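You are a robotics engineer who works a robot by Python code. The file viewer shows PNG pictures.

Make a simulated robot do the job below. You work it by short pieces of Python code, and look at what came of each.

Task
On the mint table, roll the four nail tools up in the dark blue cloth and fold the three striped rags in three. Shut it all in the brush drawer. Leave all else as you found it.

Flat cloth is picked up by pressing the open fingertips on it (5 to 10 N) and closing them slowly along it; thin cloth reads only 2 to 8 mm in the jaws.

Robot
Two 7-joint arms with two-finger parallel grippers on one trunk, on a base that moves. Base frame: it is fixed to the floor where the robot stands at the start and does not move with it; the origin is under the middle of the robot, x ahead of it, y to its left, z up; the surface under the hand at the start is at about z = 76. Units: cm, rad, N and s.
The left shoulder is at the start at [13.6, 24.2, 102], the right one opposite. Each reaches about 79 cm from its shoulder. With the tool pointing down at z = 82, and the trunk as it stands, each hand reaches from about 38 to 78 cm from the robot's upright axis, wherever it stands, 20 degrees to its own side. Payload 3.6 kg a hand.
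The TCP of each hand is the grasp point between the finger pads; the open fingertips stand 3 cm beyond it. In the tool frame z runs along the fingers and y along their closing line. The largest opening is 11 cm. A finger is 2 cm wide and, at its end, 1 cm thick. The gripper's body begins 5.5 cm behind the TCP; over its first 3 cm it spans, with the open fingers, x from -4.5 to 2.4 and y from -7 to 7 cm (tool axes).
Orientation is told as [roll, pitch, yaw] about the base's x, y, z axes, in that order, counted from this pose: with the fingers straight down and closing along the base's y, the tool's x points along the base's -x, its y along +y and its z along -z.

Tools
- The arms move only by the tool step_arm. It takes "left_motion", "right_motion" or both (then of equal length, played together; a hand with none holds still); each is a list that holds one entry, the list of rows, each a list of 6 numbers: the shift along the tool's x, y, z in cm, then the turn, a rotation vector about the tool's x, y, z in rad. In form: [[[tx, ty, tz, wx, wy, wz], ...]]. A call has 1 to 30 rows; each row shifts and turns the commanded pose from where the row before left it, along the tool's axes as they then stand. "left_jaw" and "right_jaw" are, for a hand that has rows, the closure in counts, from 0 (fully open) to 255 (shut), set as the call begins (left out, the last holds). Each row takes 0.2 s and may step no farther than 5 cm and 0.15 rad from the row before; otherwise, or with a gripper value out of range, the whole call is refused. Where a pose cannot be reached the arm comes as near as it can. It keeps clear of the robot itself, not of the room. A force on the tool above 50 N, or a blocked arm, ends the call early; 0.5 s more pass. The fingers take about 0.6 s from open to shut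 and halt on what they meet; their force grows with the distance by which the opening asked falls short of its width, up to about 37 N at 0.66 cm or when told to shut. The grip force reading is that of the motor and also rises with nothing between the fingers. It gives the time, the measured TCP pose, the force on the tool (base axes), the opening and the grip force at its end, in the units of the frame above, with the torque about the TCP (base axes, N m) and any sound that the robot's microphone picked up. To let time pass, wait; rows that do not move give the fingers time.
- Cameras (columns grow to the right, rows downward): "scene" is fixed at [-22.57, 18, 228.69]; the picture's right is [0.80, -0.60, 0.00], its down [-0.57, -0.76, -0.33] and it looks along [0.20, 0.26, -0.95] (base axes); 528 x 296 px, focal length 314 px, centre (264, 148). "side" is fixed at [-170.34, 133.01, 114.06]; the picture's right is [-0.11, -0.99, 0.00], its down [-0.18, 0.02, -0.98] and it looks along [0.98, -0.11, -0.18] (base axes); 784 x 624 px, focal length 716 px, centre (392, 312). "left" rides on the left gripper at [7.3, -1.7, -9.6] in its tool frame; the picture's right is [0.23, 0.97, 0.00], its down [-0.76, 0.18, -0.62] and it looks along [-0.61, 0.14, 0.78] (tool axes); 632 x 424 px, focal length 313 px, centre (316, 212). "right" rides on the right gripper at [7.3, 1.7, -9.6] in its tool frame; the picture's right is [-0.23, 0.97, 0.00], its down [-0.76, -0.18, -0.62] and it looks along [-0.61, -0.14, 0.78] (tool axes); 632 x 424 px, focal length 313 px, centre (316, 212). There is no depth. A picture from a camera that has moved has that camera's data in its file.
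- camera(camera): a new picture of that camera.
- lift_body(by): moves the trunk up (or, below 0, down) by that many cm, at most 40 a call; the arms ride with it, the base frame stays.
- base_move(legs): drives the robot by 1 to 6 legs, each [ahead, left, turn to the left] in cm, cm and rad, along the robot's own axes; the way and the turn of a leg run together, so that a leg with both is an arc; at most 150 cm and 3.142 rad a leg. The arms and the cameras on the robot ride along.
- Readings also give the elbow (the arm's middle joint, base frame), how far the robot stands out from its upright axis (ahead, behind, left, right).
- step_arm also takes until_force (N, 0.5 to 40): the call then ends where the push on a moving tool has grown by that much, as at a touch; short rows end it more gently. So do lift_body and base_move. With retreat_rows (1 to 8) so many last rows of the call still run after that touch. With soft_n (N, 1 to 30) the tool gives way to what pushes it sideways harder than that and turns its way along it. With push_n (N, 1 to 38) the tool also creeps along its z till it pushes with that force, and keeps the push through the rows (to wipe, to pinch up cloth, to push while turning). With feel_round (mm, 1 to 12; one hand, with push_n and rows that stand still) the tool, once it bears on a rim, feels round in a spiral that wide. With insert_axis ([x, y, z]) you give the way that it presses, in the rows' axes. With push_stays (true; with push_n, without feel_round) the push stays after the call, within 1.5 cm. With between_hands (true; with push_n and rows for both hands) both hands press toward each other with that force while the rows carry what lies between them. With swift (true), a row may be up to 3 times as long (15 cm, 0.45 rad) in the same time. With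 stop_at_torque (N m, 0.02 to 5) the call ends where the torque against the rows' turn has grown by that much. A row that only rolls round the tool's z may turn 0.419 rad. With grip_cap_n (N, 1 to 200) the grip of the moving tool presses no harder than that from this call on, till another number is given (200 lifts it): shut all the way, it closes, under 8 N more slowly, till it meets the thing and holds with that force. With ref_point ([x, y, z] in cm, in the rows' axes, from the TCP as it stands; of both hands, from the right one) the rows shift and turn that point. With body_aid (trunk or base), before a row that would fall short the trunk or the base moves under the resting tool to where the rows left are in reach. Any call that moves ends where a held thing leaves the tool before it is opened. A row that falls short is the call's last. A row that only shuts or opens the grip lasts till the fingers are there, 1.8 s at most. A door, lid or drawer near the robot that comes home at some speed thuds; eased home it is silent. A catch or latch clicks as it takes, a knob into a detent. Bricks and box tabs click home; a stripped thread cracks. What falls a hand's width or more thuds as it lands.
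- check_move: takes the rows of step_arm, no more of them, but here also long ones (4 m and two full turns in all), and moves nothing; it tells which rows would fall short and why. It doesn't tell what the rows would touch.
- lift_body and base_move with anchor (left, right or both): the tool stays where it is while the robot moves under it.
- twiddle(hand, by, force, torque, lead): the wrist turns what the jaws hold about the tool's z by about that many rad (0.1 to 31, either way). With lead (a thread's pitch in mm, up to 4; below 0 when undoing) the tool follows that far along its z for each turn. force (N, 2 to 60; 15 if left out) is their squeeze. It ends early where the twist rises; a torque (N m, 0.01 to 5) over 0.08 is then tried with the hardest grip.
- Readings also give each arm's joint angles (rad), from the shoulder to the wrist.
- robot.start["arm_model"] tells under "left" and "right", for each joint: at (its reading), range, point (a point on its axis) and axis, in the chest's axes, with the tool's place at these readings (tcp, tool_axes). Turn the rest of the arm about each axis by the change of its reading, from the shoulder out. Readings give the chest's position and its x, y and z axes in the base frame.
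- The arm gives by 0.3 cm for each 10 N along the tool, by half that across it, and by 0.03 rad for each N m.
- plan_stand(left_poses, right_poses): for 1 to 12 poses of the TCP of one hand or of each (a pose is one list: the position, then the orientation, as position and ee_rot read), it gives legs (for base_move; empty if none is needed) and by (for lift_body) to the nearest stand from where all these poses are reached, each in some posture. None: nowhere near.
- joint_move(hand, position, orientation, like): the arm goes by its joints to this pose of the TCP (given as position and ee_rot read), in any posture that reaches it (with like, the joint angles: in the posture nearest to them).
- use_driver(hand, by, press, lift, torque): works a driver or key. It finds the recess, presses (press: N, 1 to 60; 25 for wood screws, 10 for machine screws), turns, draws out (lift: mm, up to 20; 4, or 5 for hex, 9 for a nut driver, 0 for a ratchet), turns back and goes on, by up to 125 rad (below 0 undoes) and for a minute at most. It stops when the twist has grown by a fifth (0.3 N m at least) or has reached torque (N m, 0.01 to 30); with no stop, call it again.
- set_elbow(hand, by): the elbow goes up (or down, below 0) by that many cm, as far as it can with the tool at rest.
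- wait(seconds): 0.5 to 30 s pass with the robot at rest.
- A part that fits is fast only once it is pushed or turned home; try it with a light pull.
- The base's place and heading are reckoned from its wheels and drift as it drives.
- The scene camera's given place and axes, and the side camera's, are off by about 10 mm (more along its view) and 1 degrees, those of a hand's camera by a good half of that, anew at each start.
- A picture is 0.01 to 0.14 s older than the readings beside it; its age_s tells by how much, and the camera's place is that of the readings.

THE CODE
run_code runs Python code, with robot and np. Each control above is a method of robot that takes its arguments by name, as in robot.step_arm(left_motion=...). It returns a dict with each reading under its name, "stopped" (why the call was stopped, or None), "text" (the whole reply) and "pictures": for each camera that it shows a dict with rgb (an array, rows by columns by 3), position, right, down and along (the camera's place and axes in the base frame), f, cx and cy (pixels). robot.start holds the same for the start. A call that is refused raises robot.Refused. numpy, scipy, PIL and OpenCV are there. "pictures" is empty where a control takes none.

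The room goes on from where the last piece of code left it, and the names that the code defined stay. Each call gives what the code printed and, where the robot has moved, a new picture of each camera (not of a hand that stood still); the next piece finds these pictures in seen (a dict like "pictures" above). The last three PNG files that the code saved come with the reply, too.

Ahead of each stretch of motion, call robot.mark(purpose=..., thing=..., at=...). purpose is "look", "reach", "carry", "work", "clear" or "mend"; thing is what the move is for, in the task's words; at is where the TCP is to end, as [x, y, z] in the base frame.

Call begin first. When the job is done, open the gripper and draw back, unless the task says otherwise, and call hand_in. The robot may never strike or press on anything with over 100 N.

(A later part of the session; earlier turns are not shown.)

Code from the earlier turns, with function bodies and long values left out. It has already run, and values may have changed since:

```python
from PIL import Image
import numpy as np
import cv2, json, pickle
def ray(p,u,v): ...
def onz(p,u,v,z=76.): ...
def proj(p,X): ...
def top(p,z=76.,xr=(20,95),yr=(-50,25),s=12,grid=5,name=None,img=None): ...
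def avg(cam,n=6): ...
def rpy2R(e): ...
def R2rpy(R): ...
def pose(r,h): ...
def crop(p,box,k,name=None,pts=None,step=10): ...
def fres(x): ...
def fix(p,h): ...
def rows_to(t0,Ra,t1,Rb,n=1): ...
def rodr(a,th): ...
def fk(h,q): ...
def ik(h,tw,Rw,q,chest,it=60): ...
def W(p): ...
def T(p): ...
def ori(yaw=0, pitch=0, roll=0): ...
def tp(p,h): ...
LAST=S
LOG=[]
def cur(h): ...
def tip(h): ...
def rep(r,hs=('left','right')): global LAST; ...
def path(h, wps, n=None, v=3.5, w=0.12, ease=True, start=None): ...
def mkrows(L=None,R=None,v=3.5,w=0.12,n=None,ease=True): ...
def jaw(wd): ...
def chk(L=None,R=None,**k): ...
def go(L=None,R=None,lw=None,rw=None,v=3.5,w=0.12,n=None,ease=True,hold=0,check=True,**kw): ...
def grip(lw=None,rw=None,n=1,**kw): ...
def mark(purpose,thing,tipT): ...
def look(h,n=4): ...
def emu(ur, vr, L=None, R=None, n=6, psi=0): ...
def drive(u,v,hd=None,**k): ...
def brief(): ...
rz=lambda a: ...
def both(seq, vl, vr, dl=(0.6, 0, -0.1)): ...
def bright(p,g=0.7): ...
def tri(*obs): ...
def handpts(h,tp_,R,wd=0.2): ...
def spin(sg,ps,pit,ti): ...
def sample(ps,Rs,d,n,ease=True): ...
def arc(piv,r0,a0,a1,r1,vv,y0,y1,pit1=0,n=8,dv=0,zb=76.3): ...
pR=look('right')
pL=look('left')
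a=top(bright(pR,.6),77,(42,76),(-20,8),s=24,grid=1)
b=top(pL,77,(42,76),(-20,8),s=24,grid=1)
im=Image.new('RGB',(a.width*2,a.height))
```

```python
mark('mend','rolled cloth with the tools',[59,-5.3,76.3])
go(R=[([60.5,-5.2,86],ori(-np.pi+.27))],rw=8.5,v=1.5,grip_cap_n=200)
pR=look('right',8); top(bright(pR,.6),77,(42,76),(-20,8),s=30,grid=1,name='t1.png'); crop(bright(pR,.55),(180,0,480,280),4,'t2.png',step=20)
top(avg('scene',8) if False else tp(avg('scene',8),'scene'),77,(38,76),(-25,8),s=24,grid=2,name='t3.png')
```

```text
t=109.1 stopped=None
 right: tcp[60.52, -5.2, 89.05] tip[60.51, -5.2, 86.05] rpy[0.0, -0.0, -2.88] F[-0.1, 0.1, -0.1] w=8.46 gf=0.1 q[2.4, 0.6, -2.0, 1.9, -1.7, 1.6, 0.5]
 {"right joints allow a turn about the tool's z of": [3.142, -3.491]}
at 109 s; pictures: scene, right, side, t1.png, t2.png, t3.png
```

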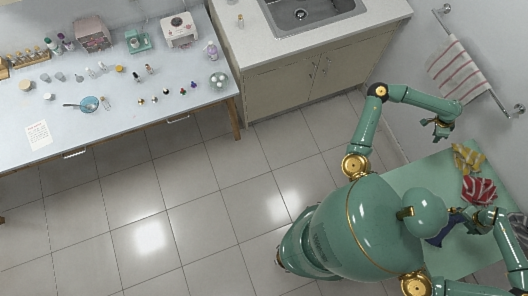

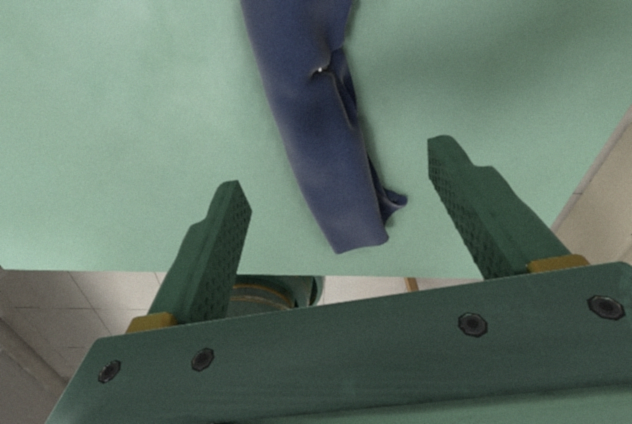

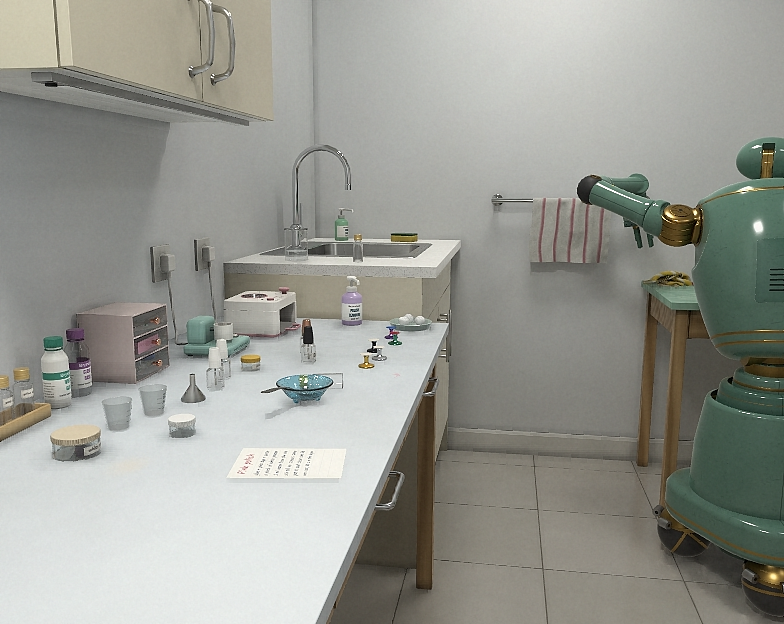

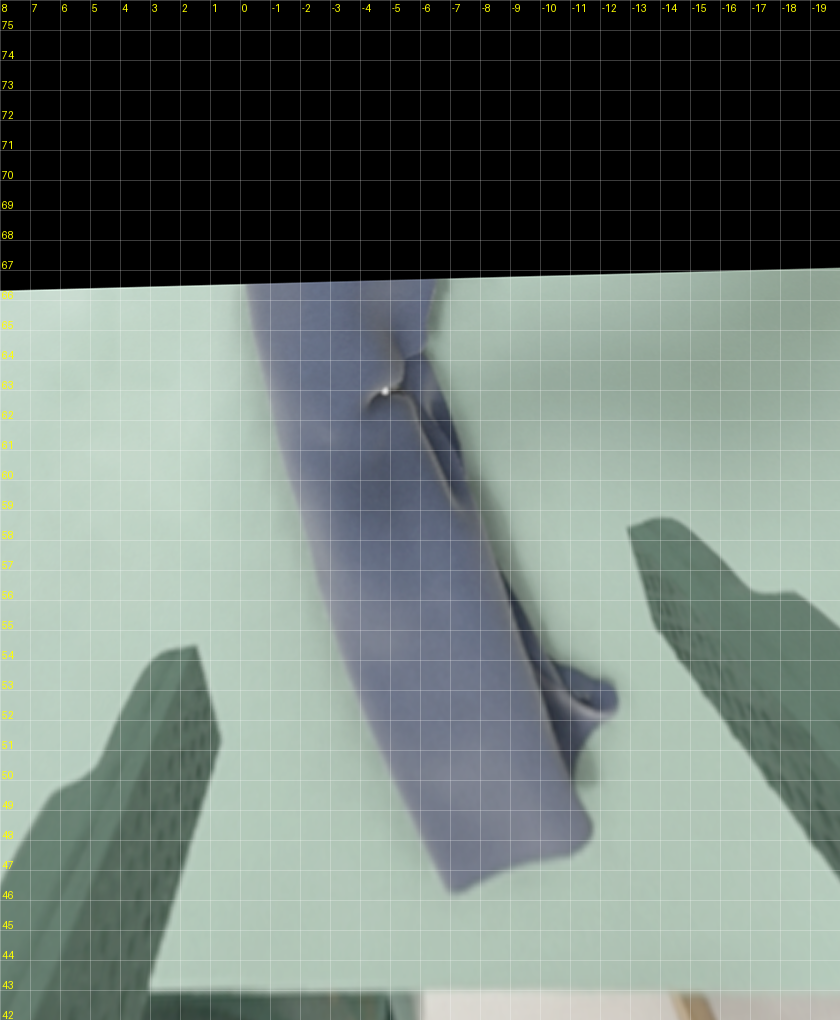

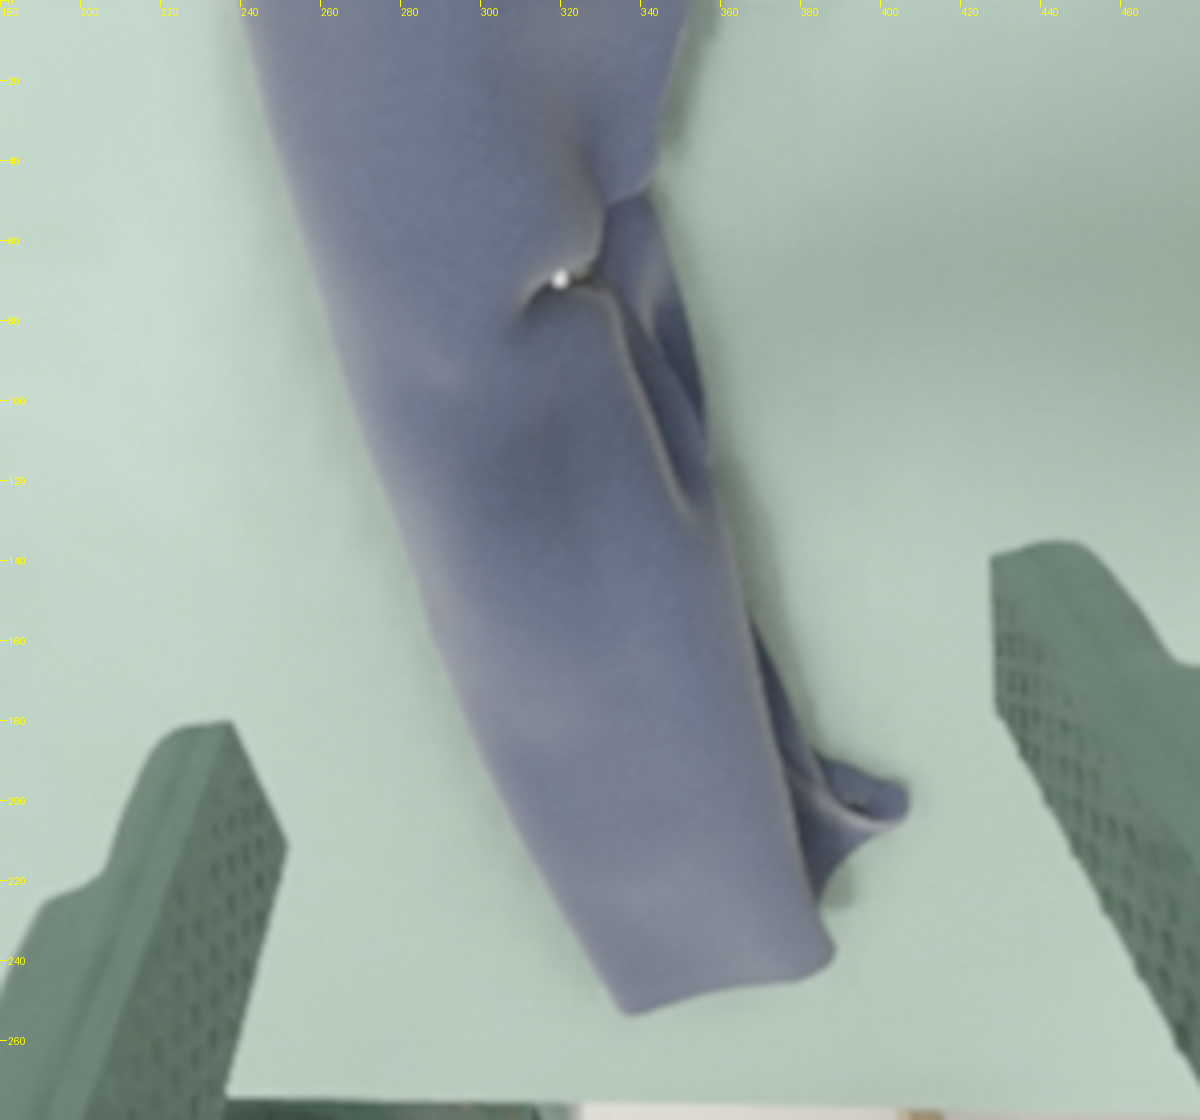

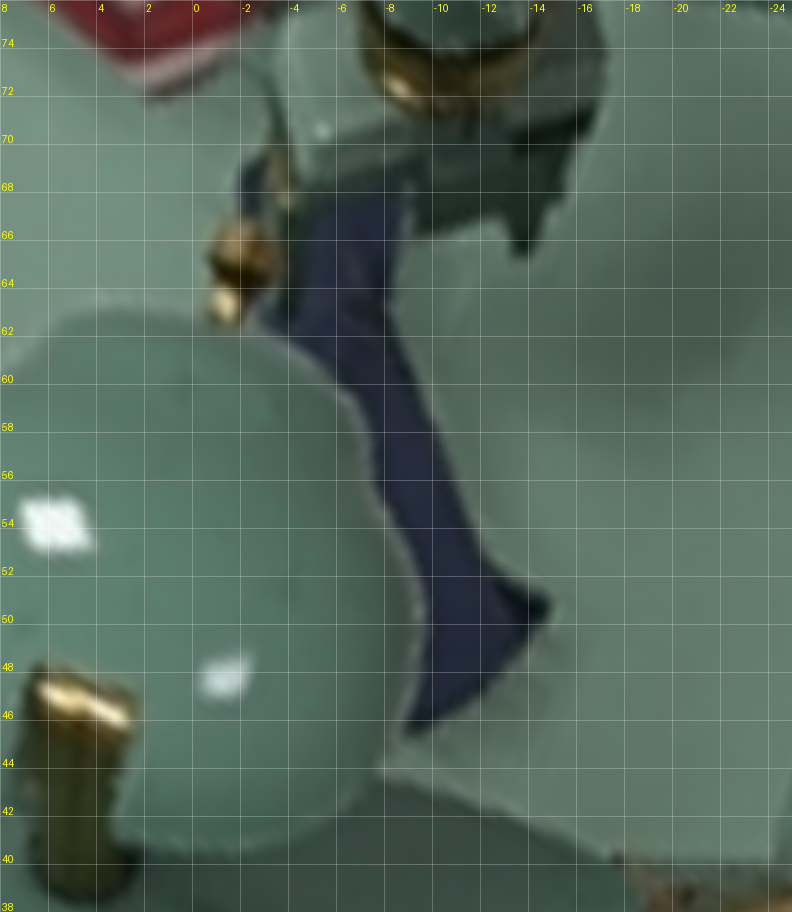

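```python
pA=pR
go(R=[([60.3,-4.9,79.3],ori(-np.pi+.29))],v=2)
pR=look('right',10); crop(bright(pR,.55),(220,0,420,160),6,'t2.png',step=20); crop(bright(pR,.55),(180,0,480,320),3,'t1.png',step=20)
def brightest(p,box):
    g=p['rgb'][box[1]:box[3],box[0]:box[2]].astype(float); g=cv2.GaussianBlur(g[...,0],(0,0),1); i=np.unravel_index(g.argmax(),g.shape); return i[1]+box[0]+.5,i[0]+box[1]+.5
b1=brightest(pA,(305,55,335,85)); print(b1)
```

```text
t=110.5 stopped=None
 right: tcp[60.27, -4.89, 82.2] tip[60.29, -4.9, 79.2] rpy[0.01, 0.01, -2.85] F[-0.1, 0.2, 0.4] w=8.46 gf=0.1 q[2.2, 0.5, -2.0, 2.0, -1.8, 1.5, 0.6]
 {"right joints allow a turn about the tool's z of": [2.967, -3.491]}
(np.float64(320.5), np.float64(69.5))
at 110 s; pictures: scene, right, side, t2.png, t1.png
```

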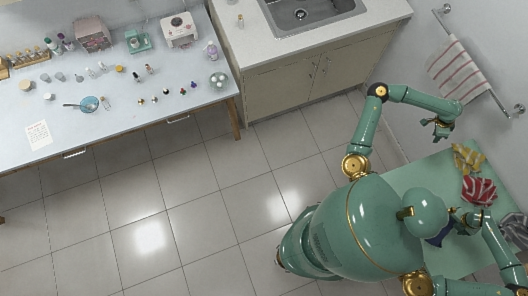

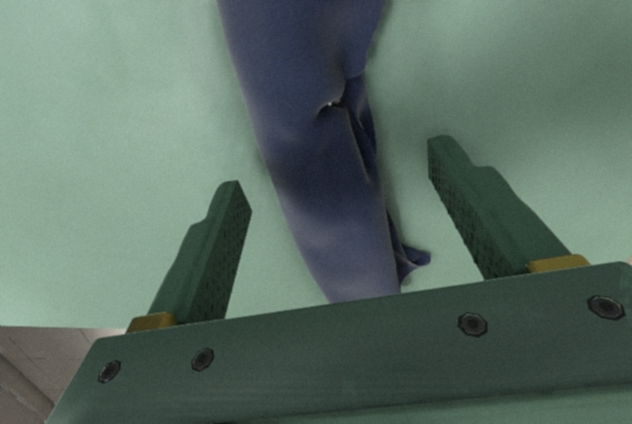

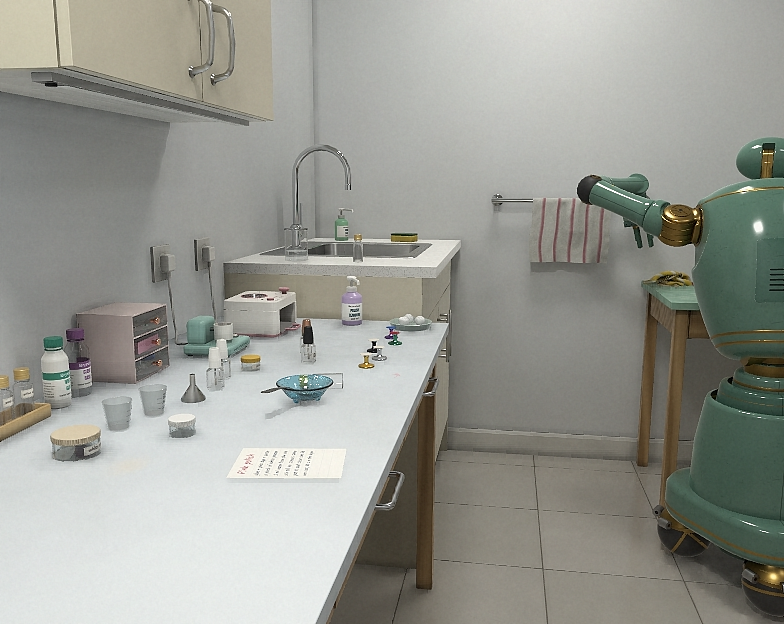

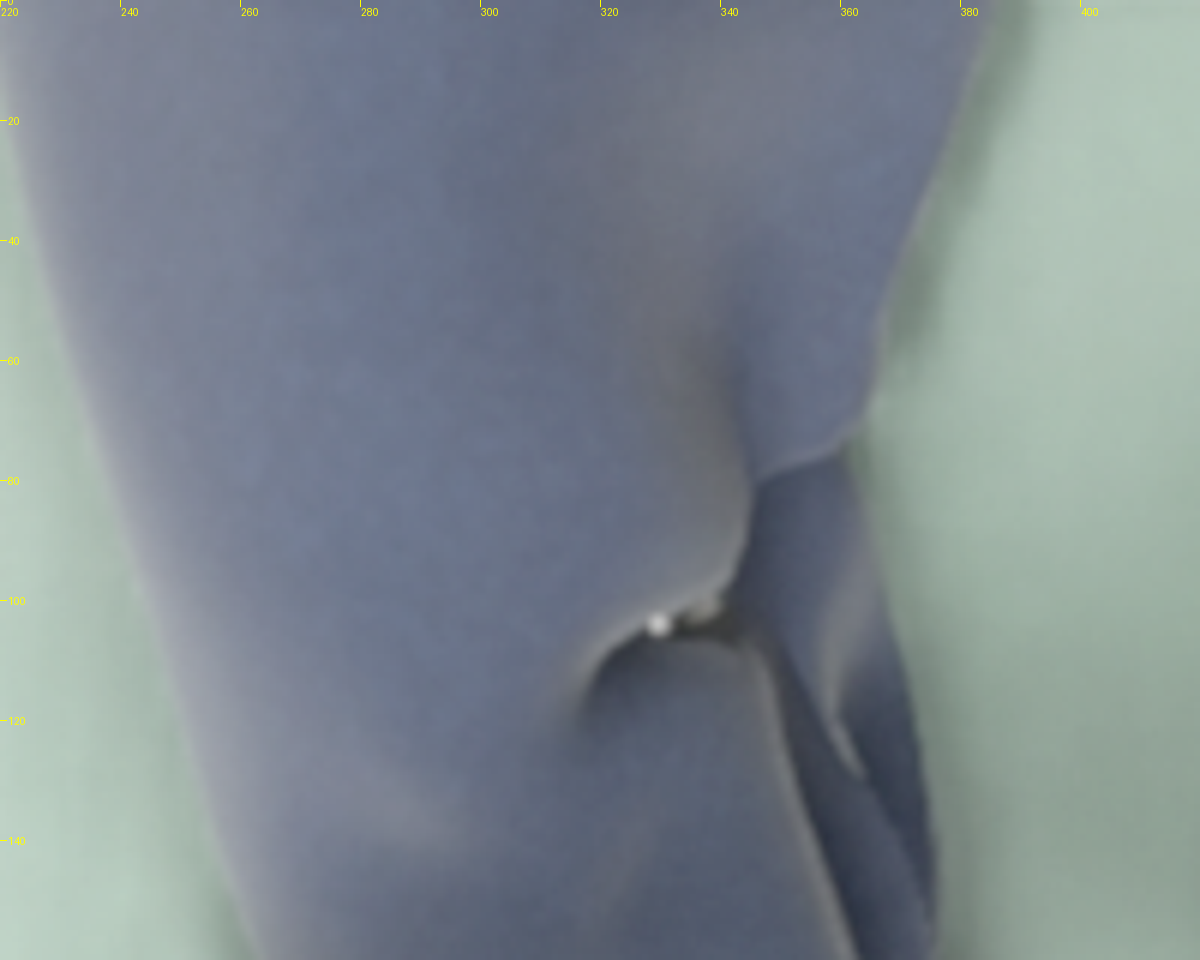

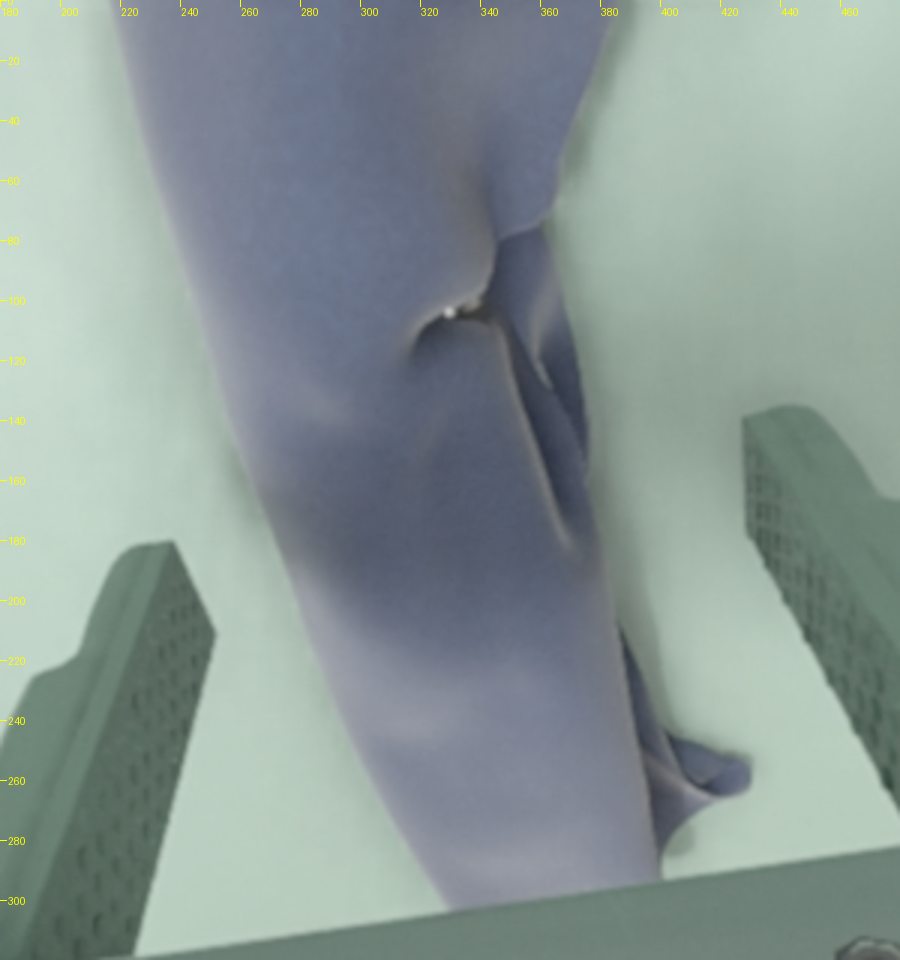

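```python
go(R=[([58.9,-5.25,77.6],None),([58.7,-5.3,76.2],None)],v=1.2,until_force=2.5,ease=False)
go(R=[(tip('right')+[0,0,.06],None)],n=1,check=False,rw=0,grip_cap_n=15)
grip(rw=0)
grip(rw=0,grip_cap_n=200,n=2)
pR=look('right',4); crop(bright(pR,.55),(180,0,480,320),3,'t1.png',step=20)
```

```text
t=112.3 stopped=None
 right: tcp[58.7, -5.31, 79.25] tip[58.72, -5.32, 76.25] rpy[0.01, 0.01, -2.85] F[0.1, -0.1, 0.3] w=8.46 gf=0.0 q[2.2, 0.6, -2.0, 2.0, -1.9, 1.4, 0.7]
 {"right joints allow a turn about the tool's z of": [2.967, -3.665]}
t=116.0 stopped=None
 right: tcp[58.71, -5.26, 79.46] tip[58.73, -5.27, 76.46] rpy[0.01, 0.01, -2.85] F[0.2, 0.6, 3.6] w=1.92 gf=11.8 q[2.2, 0.6, -2.0, 2.0, -1.9, 1.4, 0.7]
 {"right joints allow a turn about the tool's z of": [2.967, -3.665]}
t=116.6 stopped=None
 right: tcp[58.71, -5.26, 79.46] tip[58.73, -5.27, 76.46] rpy[0.01, 0.01, -2.85] F[0.3, 0.8, 4.0] w=1.92 gf=12.0 q[2.2, 0.6, -2.0, 2.0, -1.9, 1.4, 0.7]
 {'left_mean force': [0.16, -0.17, -0.12], 'right_mean force': [0.38, 0.42, 3.79], "right joints allow a turn about the tool's z of": [2.967, -3.665]}
t=117.4 stopped=None
 right: tcp[58.7, -5.26, 79.47] tip[58.73, -5.27, 76.47] rpy[0.01, 0.01, -2.85] F[0.4, -1.2, 4.3] w=1.86 gf=36.7 q[2.2, 0.6, -2.0, 2.0, -1.9, 1.4, 0.7]
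 {'left_mean force': [0.17, -0.1, -0.14], 'right_mean force': [0.24, -0.57, 4.1], "right joints allow a turn about the tool's z of": [2.967, -3.665]}
at 119 s; pictures: scene, right, side, t1.png
```

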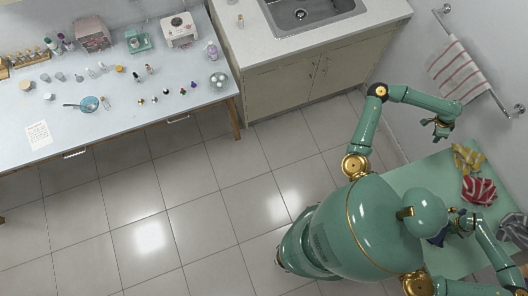

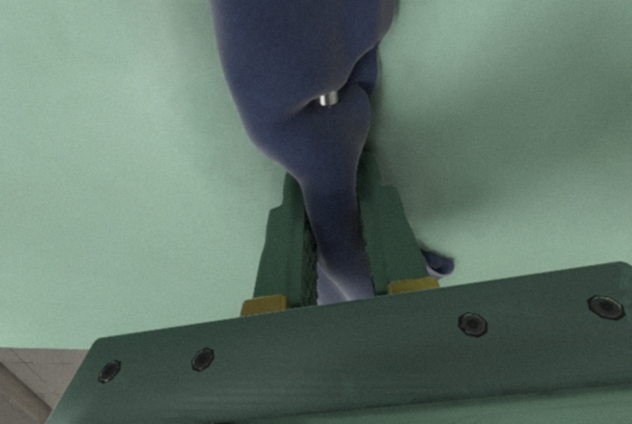

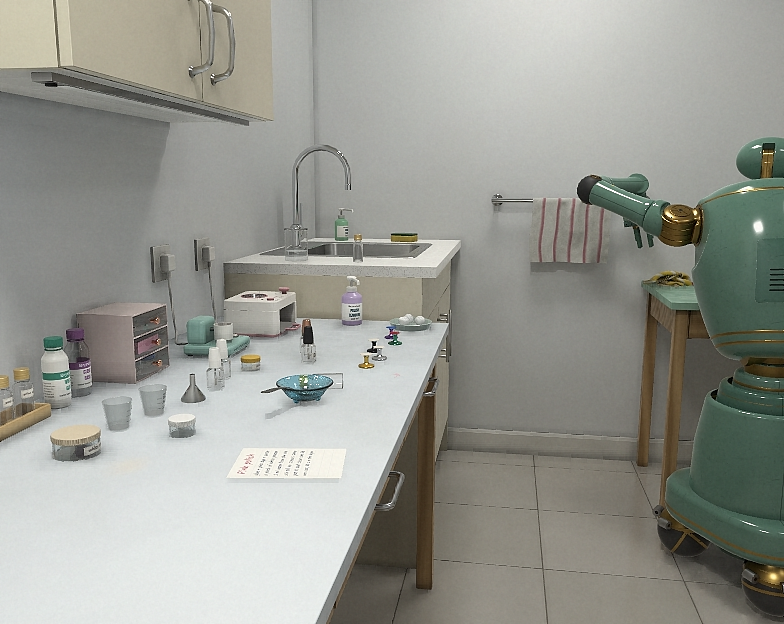

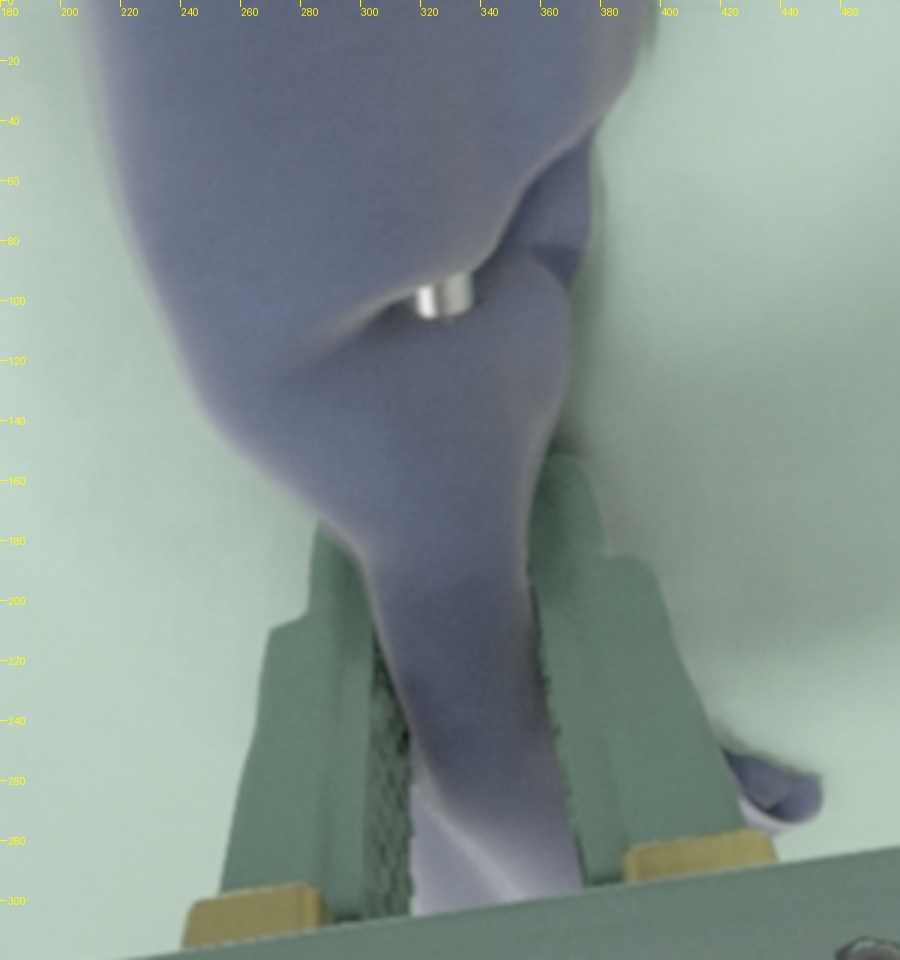

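```python
go(R=[(tip('right')+[0,0,2],None)],v=.6,ease=False)
assert LAST['right_grip_width']>.3
go(R=[([59,-4,82],ori(-2.6)),([60,1,84],ori(-1.9))],L=[([65,30,88],ori(-1,-.05,-.45)),([62,25,83],ori(-1.75,0,-.7))],v=2,w=.1)
pR=look('right',4); pL=look('left',6)
Image.fromarray(pL['rgb']).resize((1264,848),Image.BICUBIC).save('t2.png')
```

```text
t=124.0 stopped=None
 right: tcp[58.68, -5.25, 81.3] tip[58.69, -5.26, 78.3] rpy[0.01, 0.01, -2.85] F[0.3, -0.4, -0.3] w=1.8 gf=34.2 q[2.3, 0.6, -2.0, 2.0, -1.8, 1.4, 0.7]
 {"right joints allow a turn about the tool's z of": [2.443, -3.665]}
t=127.9 stopped=None
 left: tcp[62.02, 27.0, 85.26] tip[62.01, 25.06, 82.97] rpy[0.15, -0.69, -1.8] F[1.4, 0.2, 0.2] w=2.98 gf=0.0 q[1.9, 1.1, -1.7, 1.9, 2.4, -1.2, -0.8]
 right: tcp[60.02, 1.0, 86.99] tip[60.01, 1.02, 83.99] rpy[-0.0, 0.0, -1.9] F[-0.1, 0.2, -0.3] w=1.8 gf=34.9 q[2.3, 0.4, -1.9, 1.9, -1.7, 1.5, -0.3]
 {"left joints allow a turn about the tool's z of": [2.443, -4.189], "right joints allow a turn about the tool's z of": [3.316, -2.618]}
at 133 s; pictures: scene, right, left, side, t2.png
```

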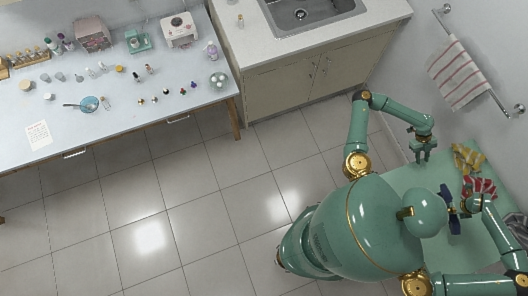

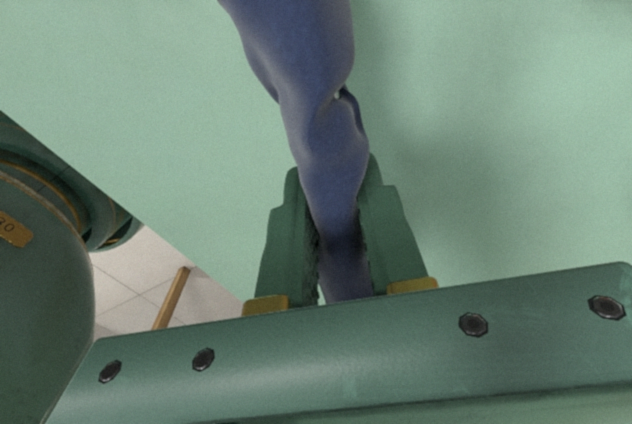

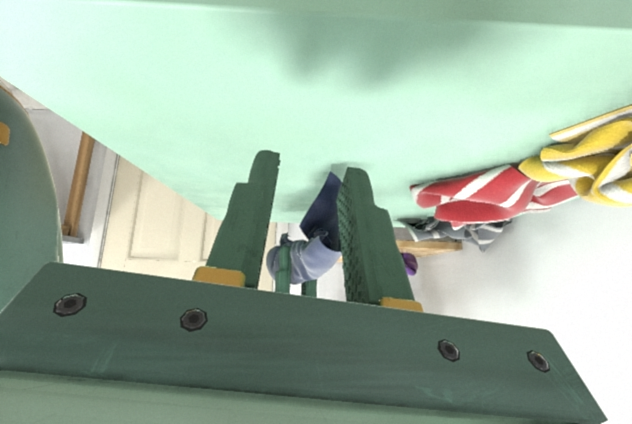

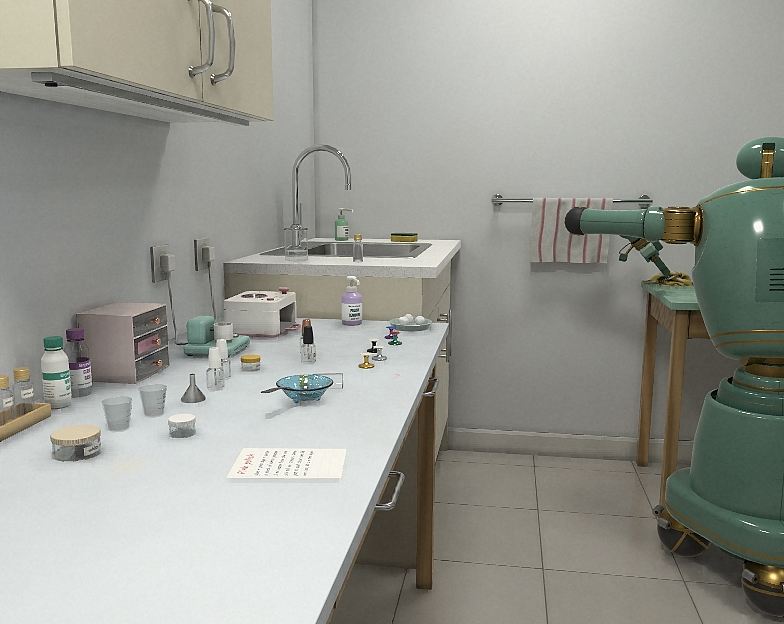

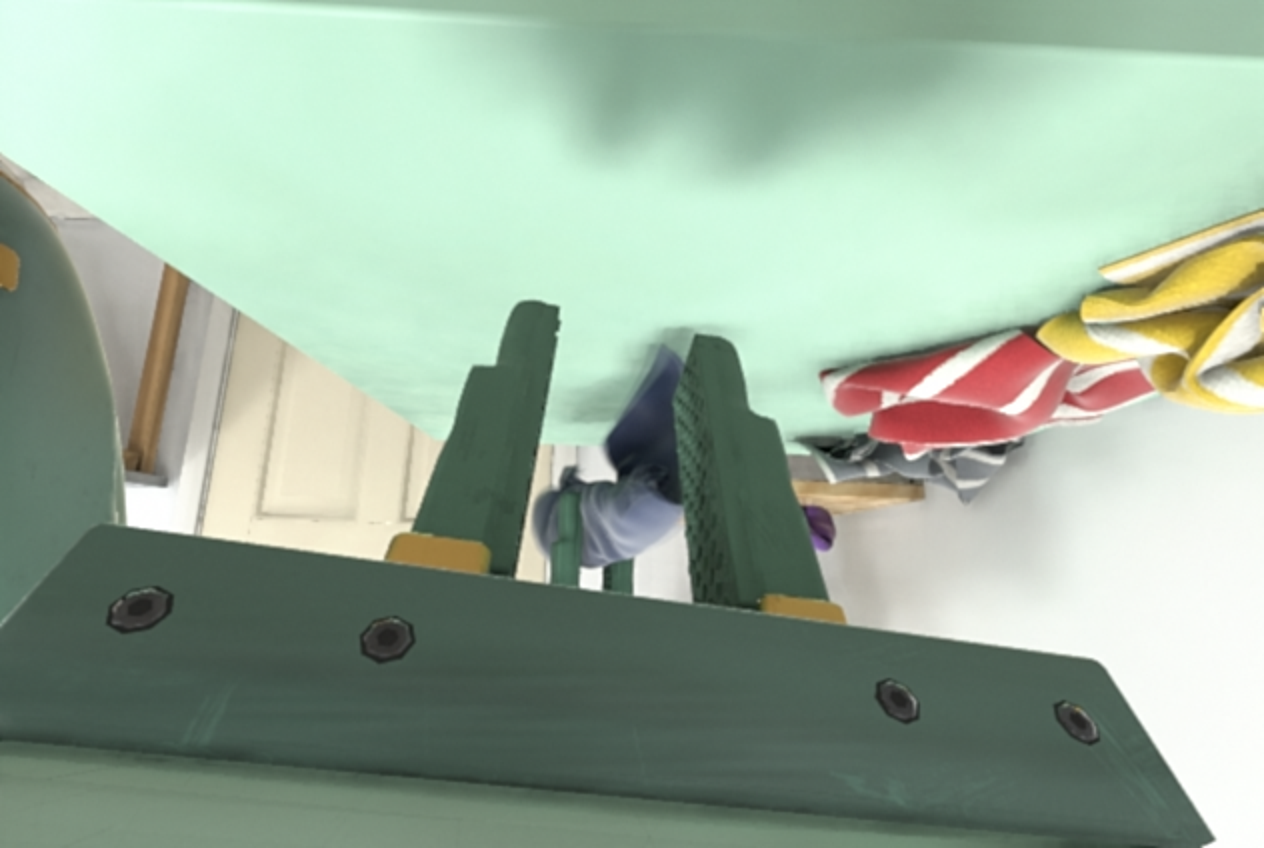

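```python
grip(lw=9)
pL=look('left',1); q=dict(pL); q['rgb']=pL['rgb'][::-1,::-1].copy()
crop(bright(q,.7),(240,110,390,280),7,'t2.png',step=20); crop(bright(look('right',1),.55),(180,0,480,320),3,'t1.png',step=20)
```

```text
t=136.6 stopped=None
 left: tcp[62.0, 26.97, 85.23] tip[61.99, 25.03, 82.94] rpy[0.14, -0.69, -1.8] F[1.2, 0.1, 0.1] w=9.05 gf=0.0 q[1.9, 1.1, -1.7, 1.9, 2.4, -1.2, -0.8]
 {'left_mean force': [1.07, -0.12, 0.17], 'right_mean force': [0.23, 0.1, -0.47], "left joints allow a turn about the tool's z of": [2.443, -4.189]}
at 138 s; pictures: scene, left, side, t2.png, t1.png
```

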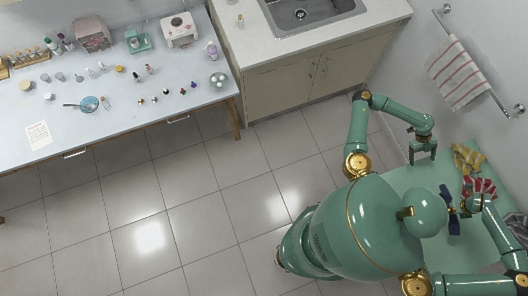

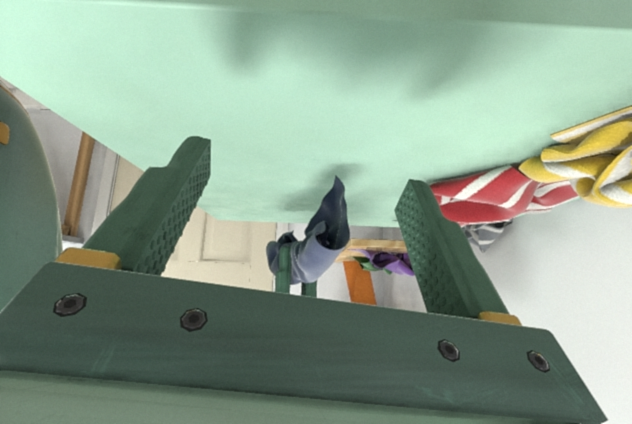

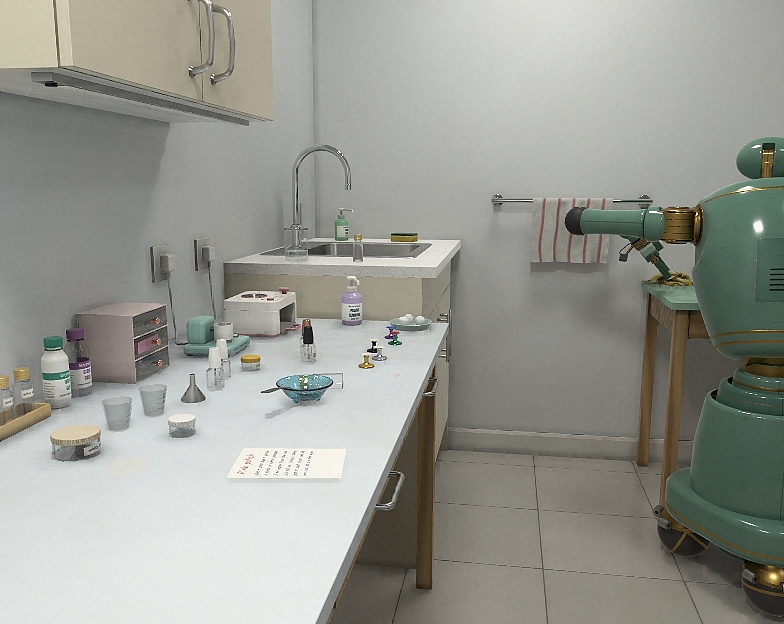

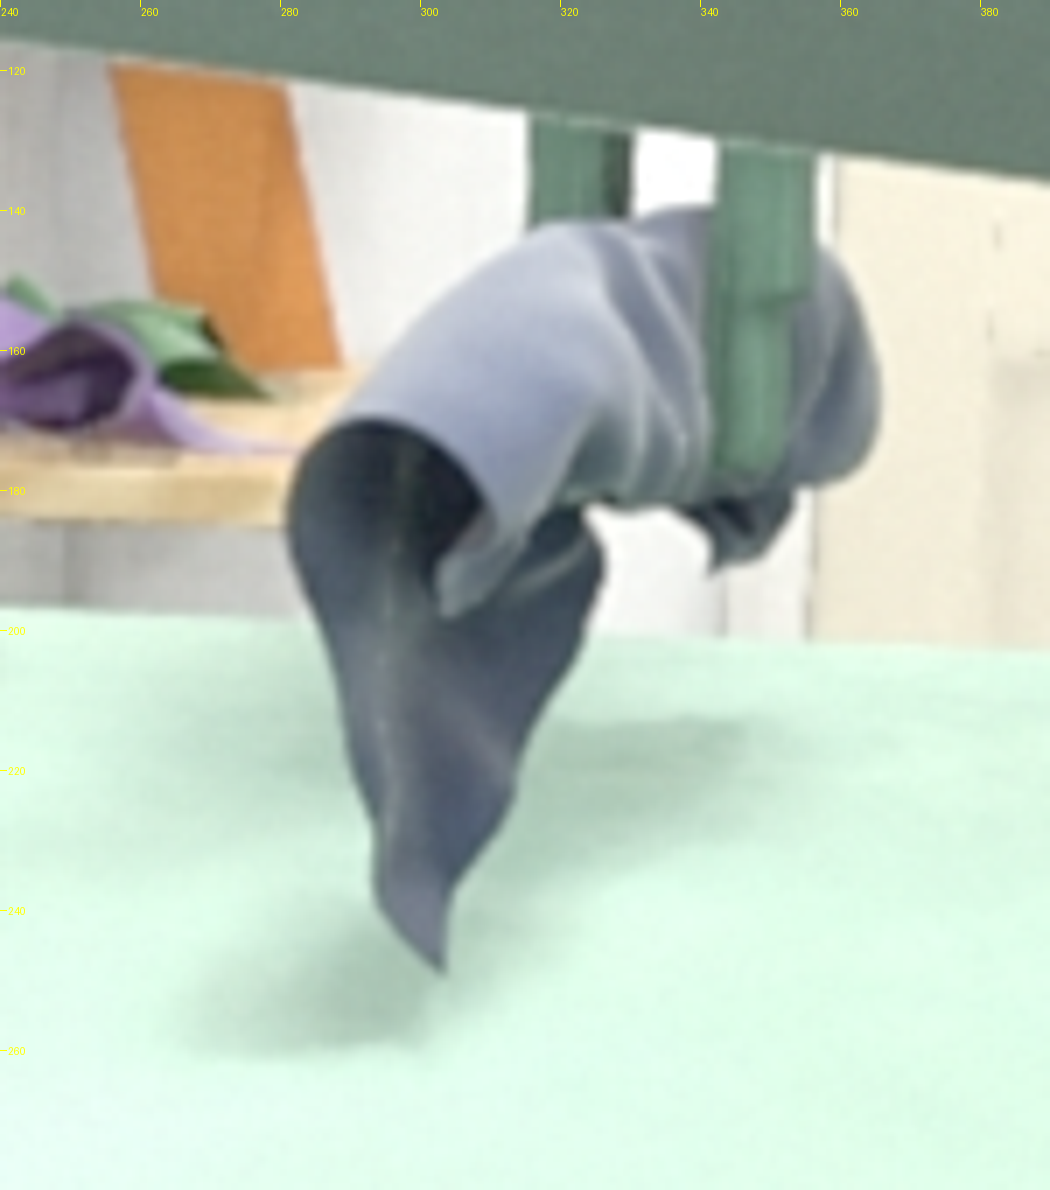

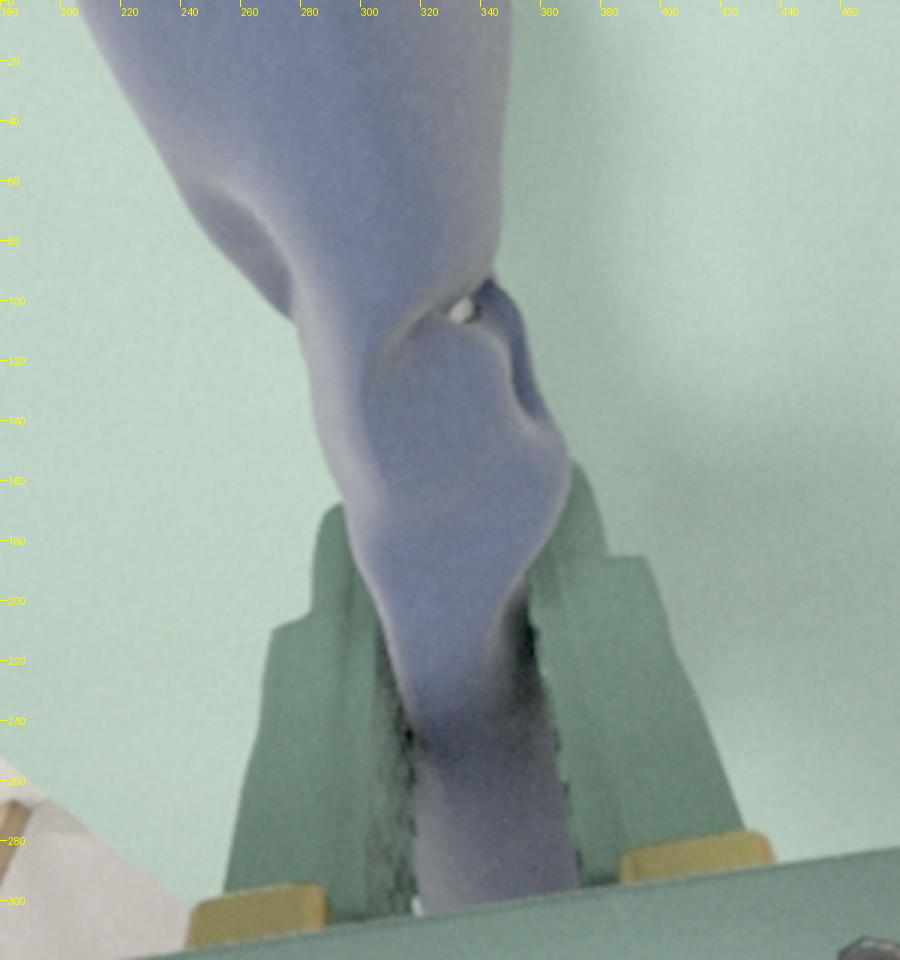

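```python
go(R=[([64,6,83.5],ori(-1.65)),([63,8,80.7],ori(-np.pi/2)),([59.8,8,77.3],None)],v=2)
go(R=[([59.5,8,76.4],None)],v=.5,until_force=3,ease=False)
grip(rw=3.2,grip_cap_n=18)
go(R=[([59.5,8,82],None),([63,1,85],ori(-2.0,0,0))],L=[([63,25,84],ori(-1.5,0,-.45)),([64,23,85],ori(-1.1,0,-.15))],rw=3.2,lw=3,v=2.5)
pR=look('right',2); pL=look('left',2)
top(bright(pR,.6),76.8,(50,76),(-10,30),s=28,grid=1,name='t1.png');top(pL,76.8,(50,76),(-10,30),s=28,grid=1,name='t2.png')
```

```text
t=143.7 stopped=None
 right: tcp[59.74, 8.01, 80.36] tip[59.74, 8.01, 77.36] rpy[0.0, 0.0, -1.57] F[0.3, -0.2, -0.6] w=1.8 gf=34.5 q[2.2, 0.1, -2.0, 1.7, -1.7, 1.4, -0.5]
 {"right joints allow a turn about the tool's z of": [4.014, -2.443]}
t=145.5 stopped=stopped in row 2 (right hand): the force on the tool changed by as much as was asked; the commanded pose now lies on the row's line, as far along as the tool got
 right: tcp[59.62, 7.98, 79.7] tip[59.62, 7.99, 76.7] rpy[0.0, 0.0, -1.57] F[0.4, 0.3, 1.4] w=1.8 gf=34.6 q[2.2, 0.1, -2.0, 1.7, -1.7, 1.4, -0.5]
 {"right joints allow a turn about the tool's z of": [4.014, -2.443], 'stopped in row 2 (right hand)': "the force on the tool changed by as much as was asked; the commanded pose now lies on the row's line, as far along as the tool got"}
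t=146.1 stopped=None
 right: tcp[59.64, 8.0, 79.64] tip[59.63, 8.0, 76.64] rpy[-0.0, 0.0, -1.57] F[0.2, 0.1, 0.0] w=3.19 gf=0.1 q[2.2, 0.1, -2.0, 1.7, -1.7, 1.4, -0.5]
 {'left_mean force': [1.04, -0.38, 0.39], 'right_mean force': [0.17, 0.15, 0.84], "right joints allow a turn about the tool's z of": [4.014, -2.443]}
t=149.0 stopped=None
 left: tcp[64.03, 23.49, 87.99] tip[64.04, 23.04, 85.02] rpy[-0.07, -0.13, -1.09] F[-0.3, -0.1, 0.0] w=3.56 gf=0.1 q[2.3, 0.7, -2.0, 1.8, 2.4, -1.5, 0.4]
 right: tcp[62.91, 1.0, 88.07] tip[62.92, 0.99, 85.07] rpy[0.0, 0.0, -2.0] F[-0.1, 0.5, 0.2] w=3.19 gf=0.1 q[2.3, 0.3, -1.9, 1.7, -1.7, 1.6, -0.4]
 {"left joints allow a turn about the tool's z of": [4.189, -2.967], "right joints allow a turn about the tool's z of": [3.316, -2.618]}
at 149 s; pictures: scene, right, left, side, t1.png, t2.png
```

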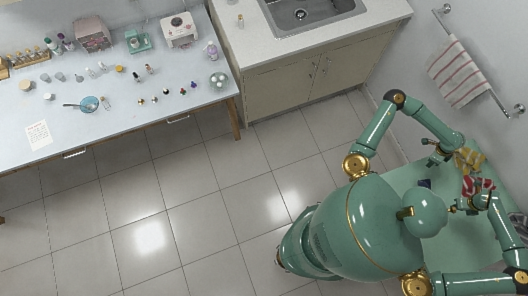

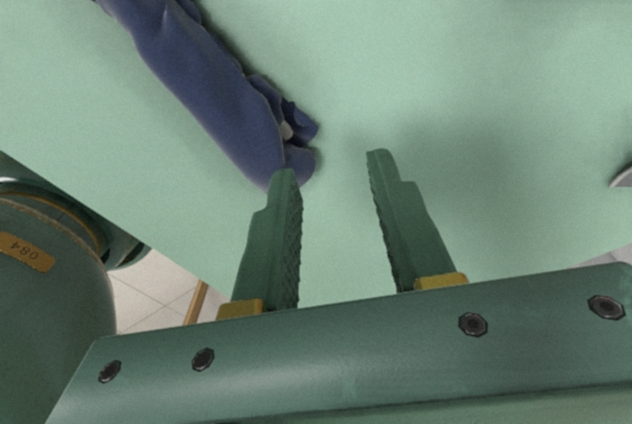

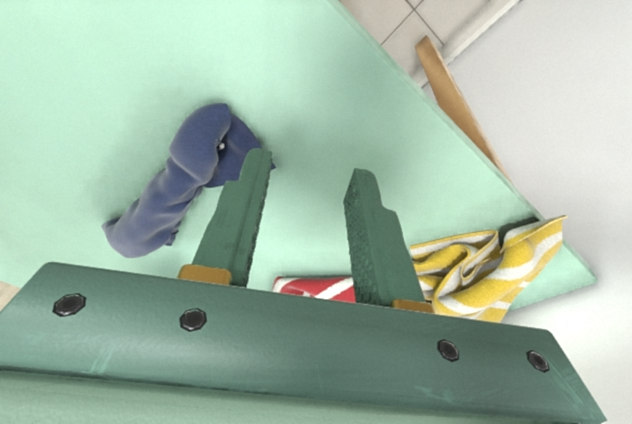

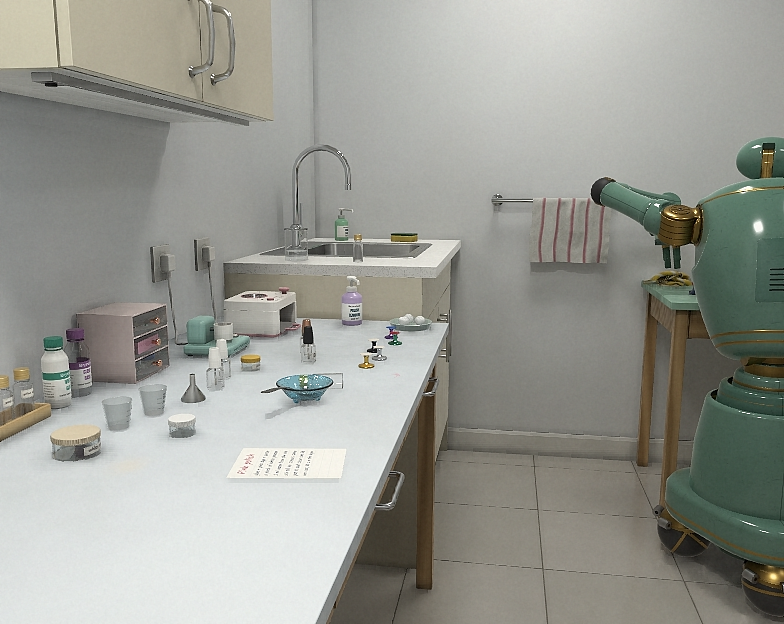

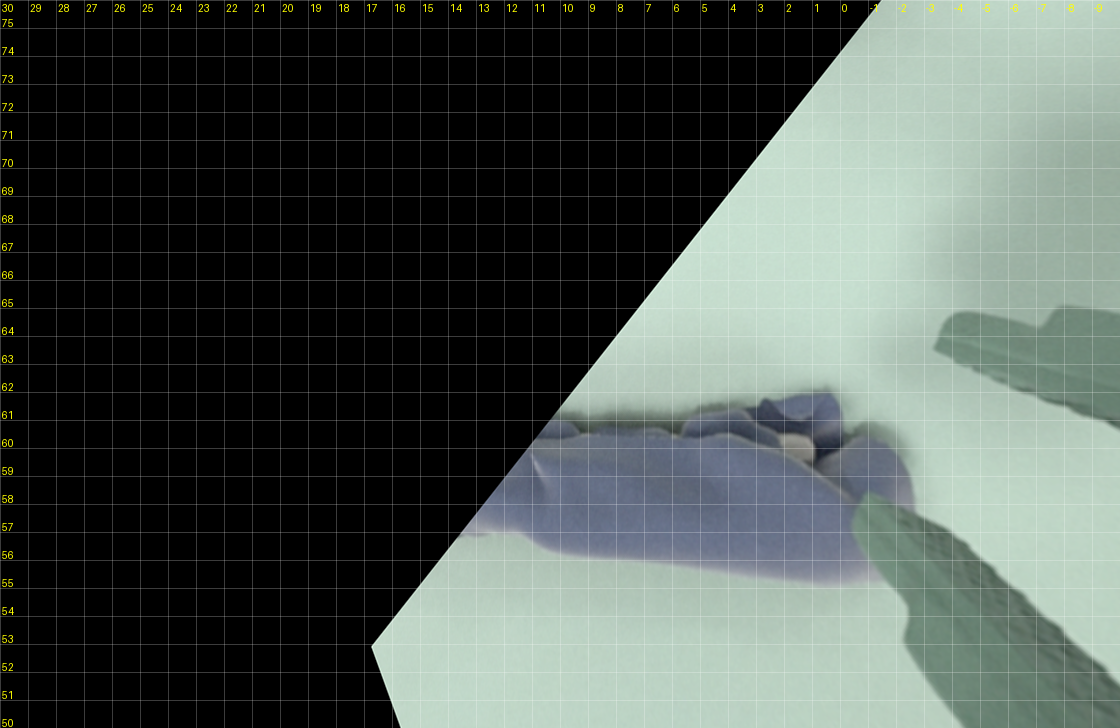

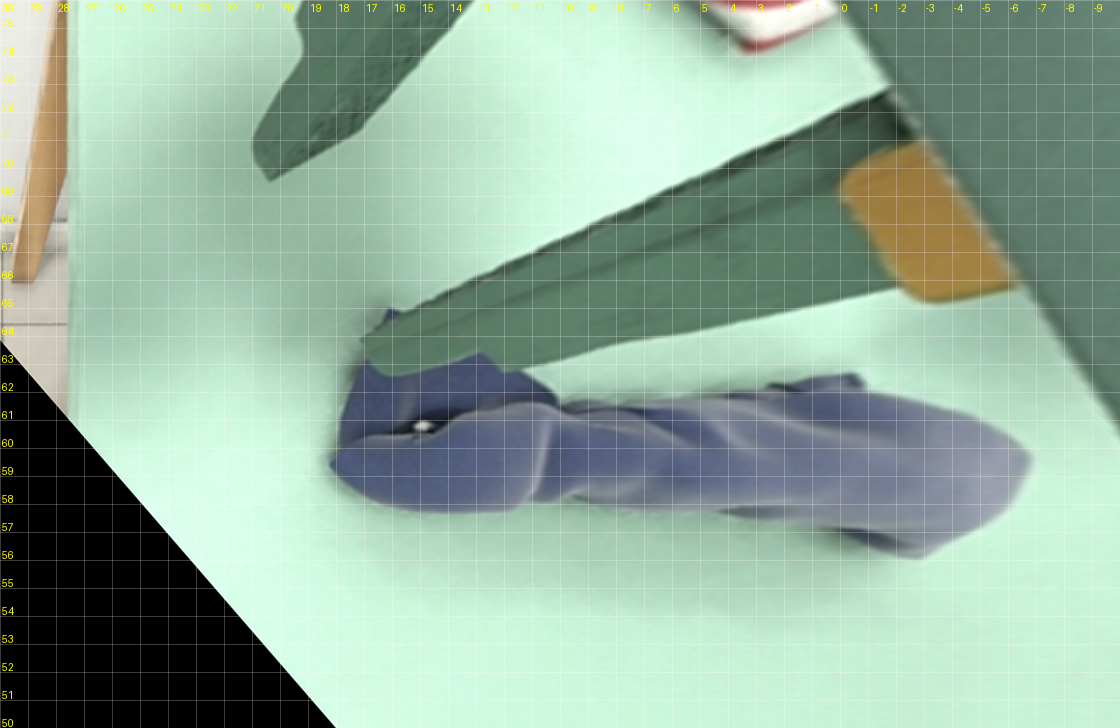

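```python
pR=look('right',8); pL=look('left',8)
crop(bright(pR,.55),(150,0,350,200),6,'t1.png',step=10); crop(bright(pL,.8),(90,90,290,270),6,'t2.png',step=10)
```

```text
at 149 s; pictures: t1.png, t2.png
```

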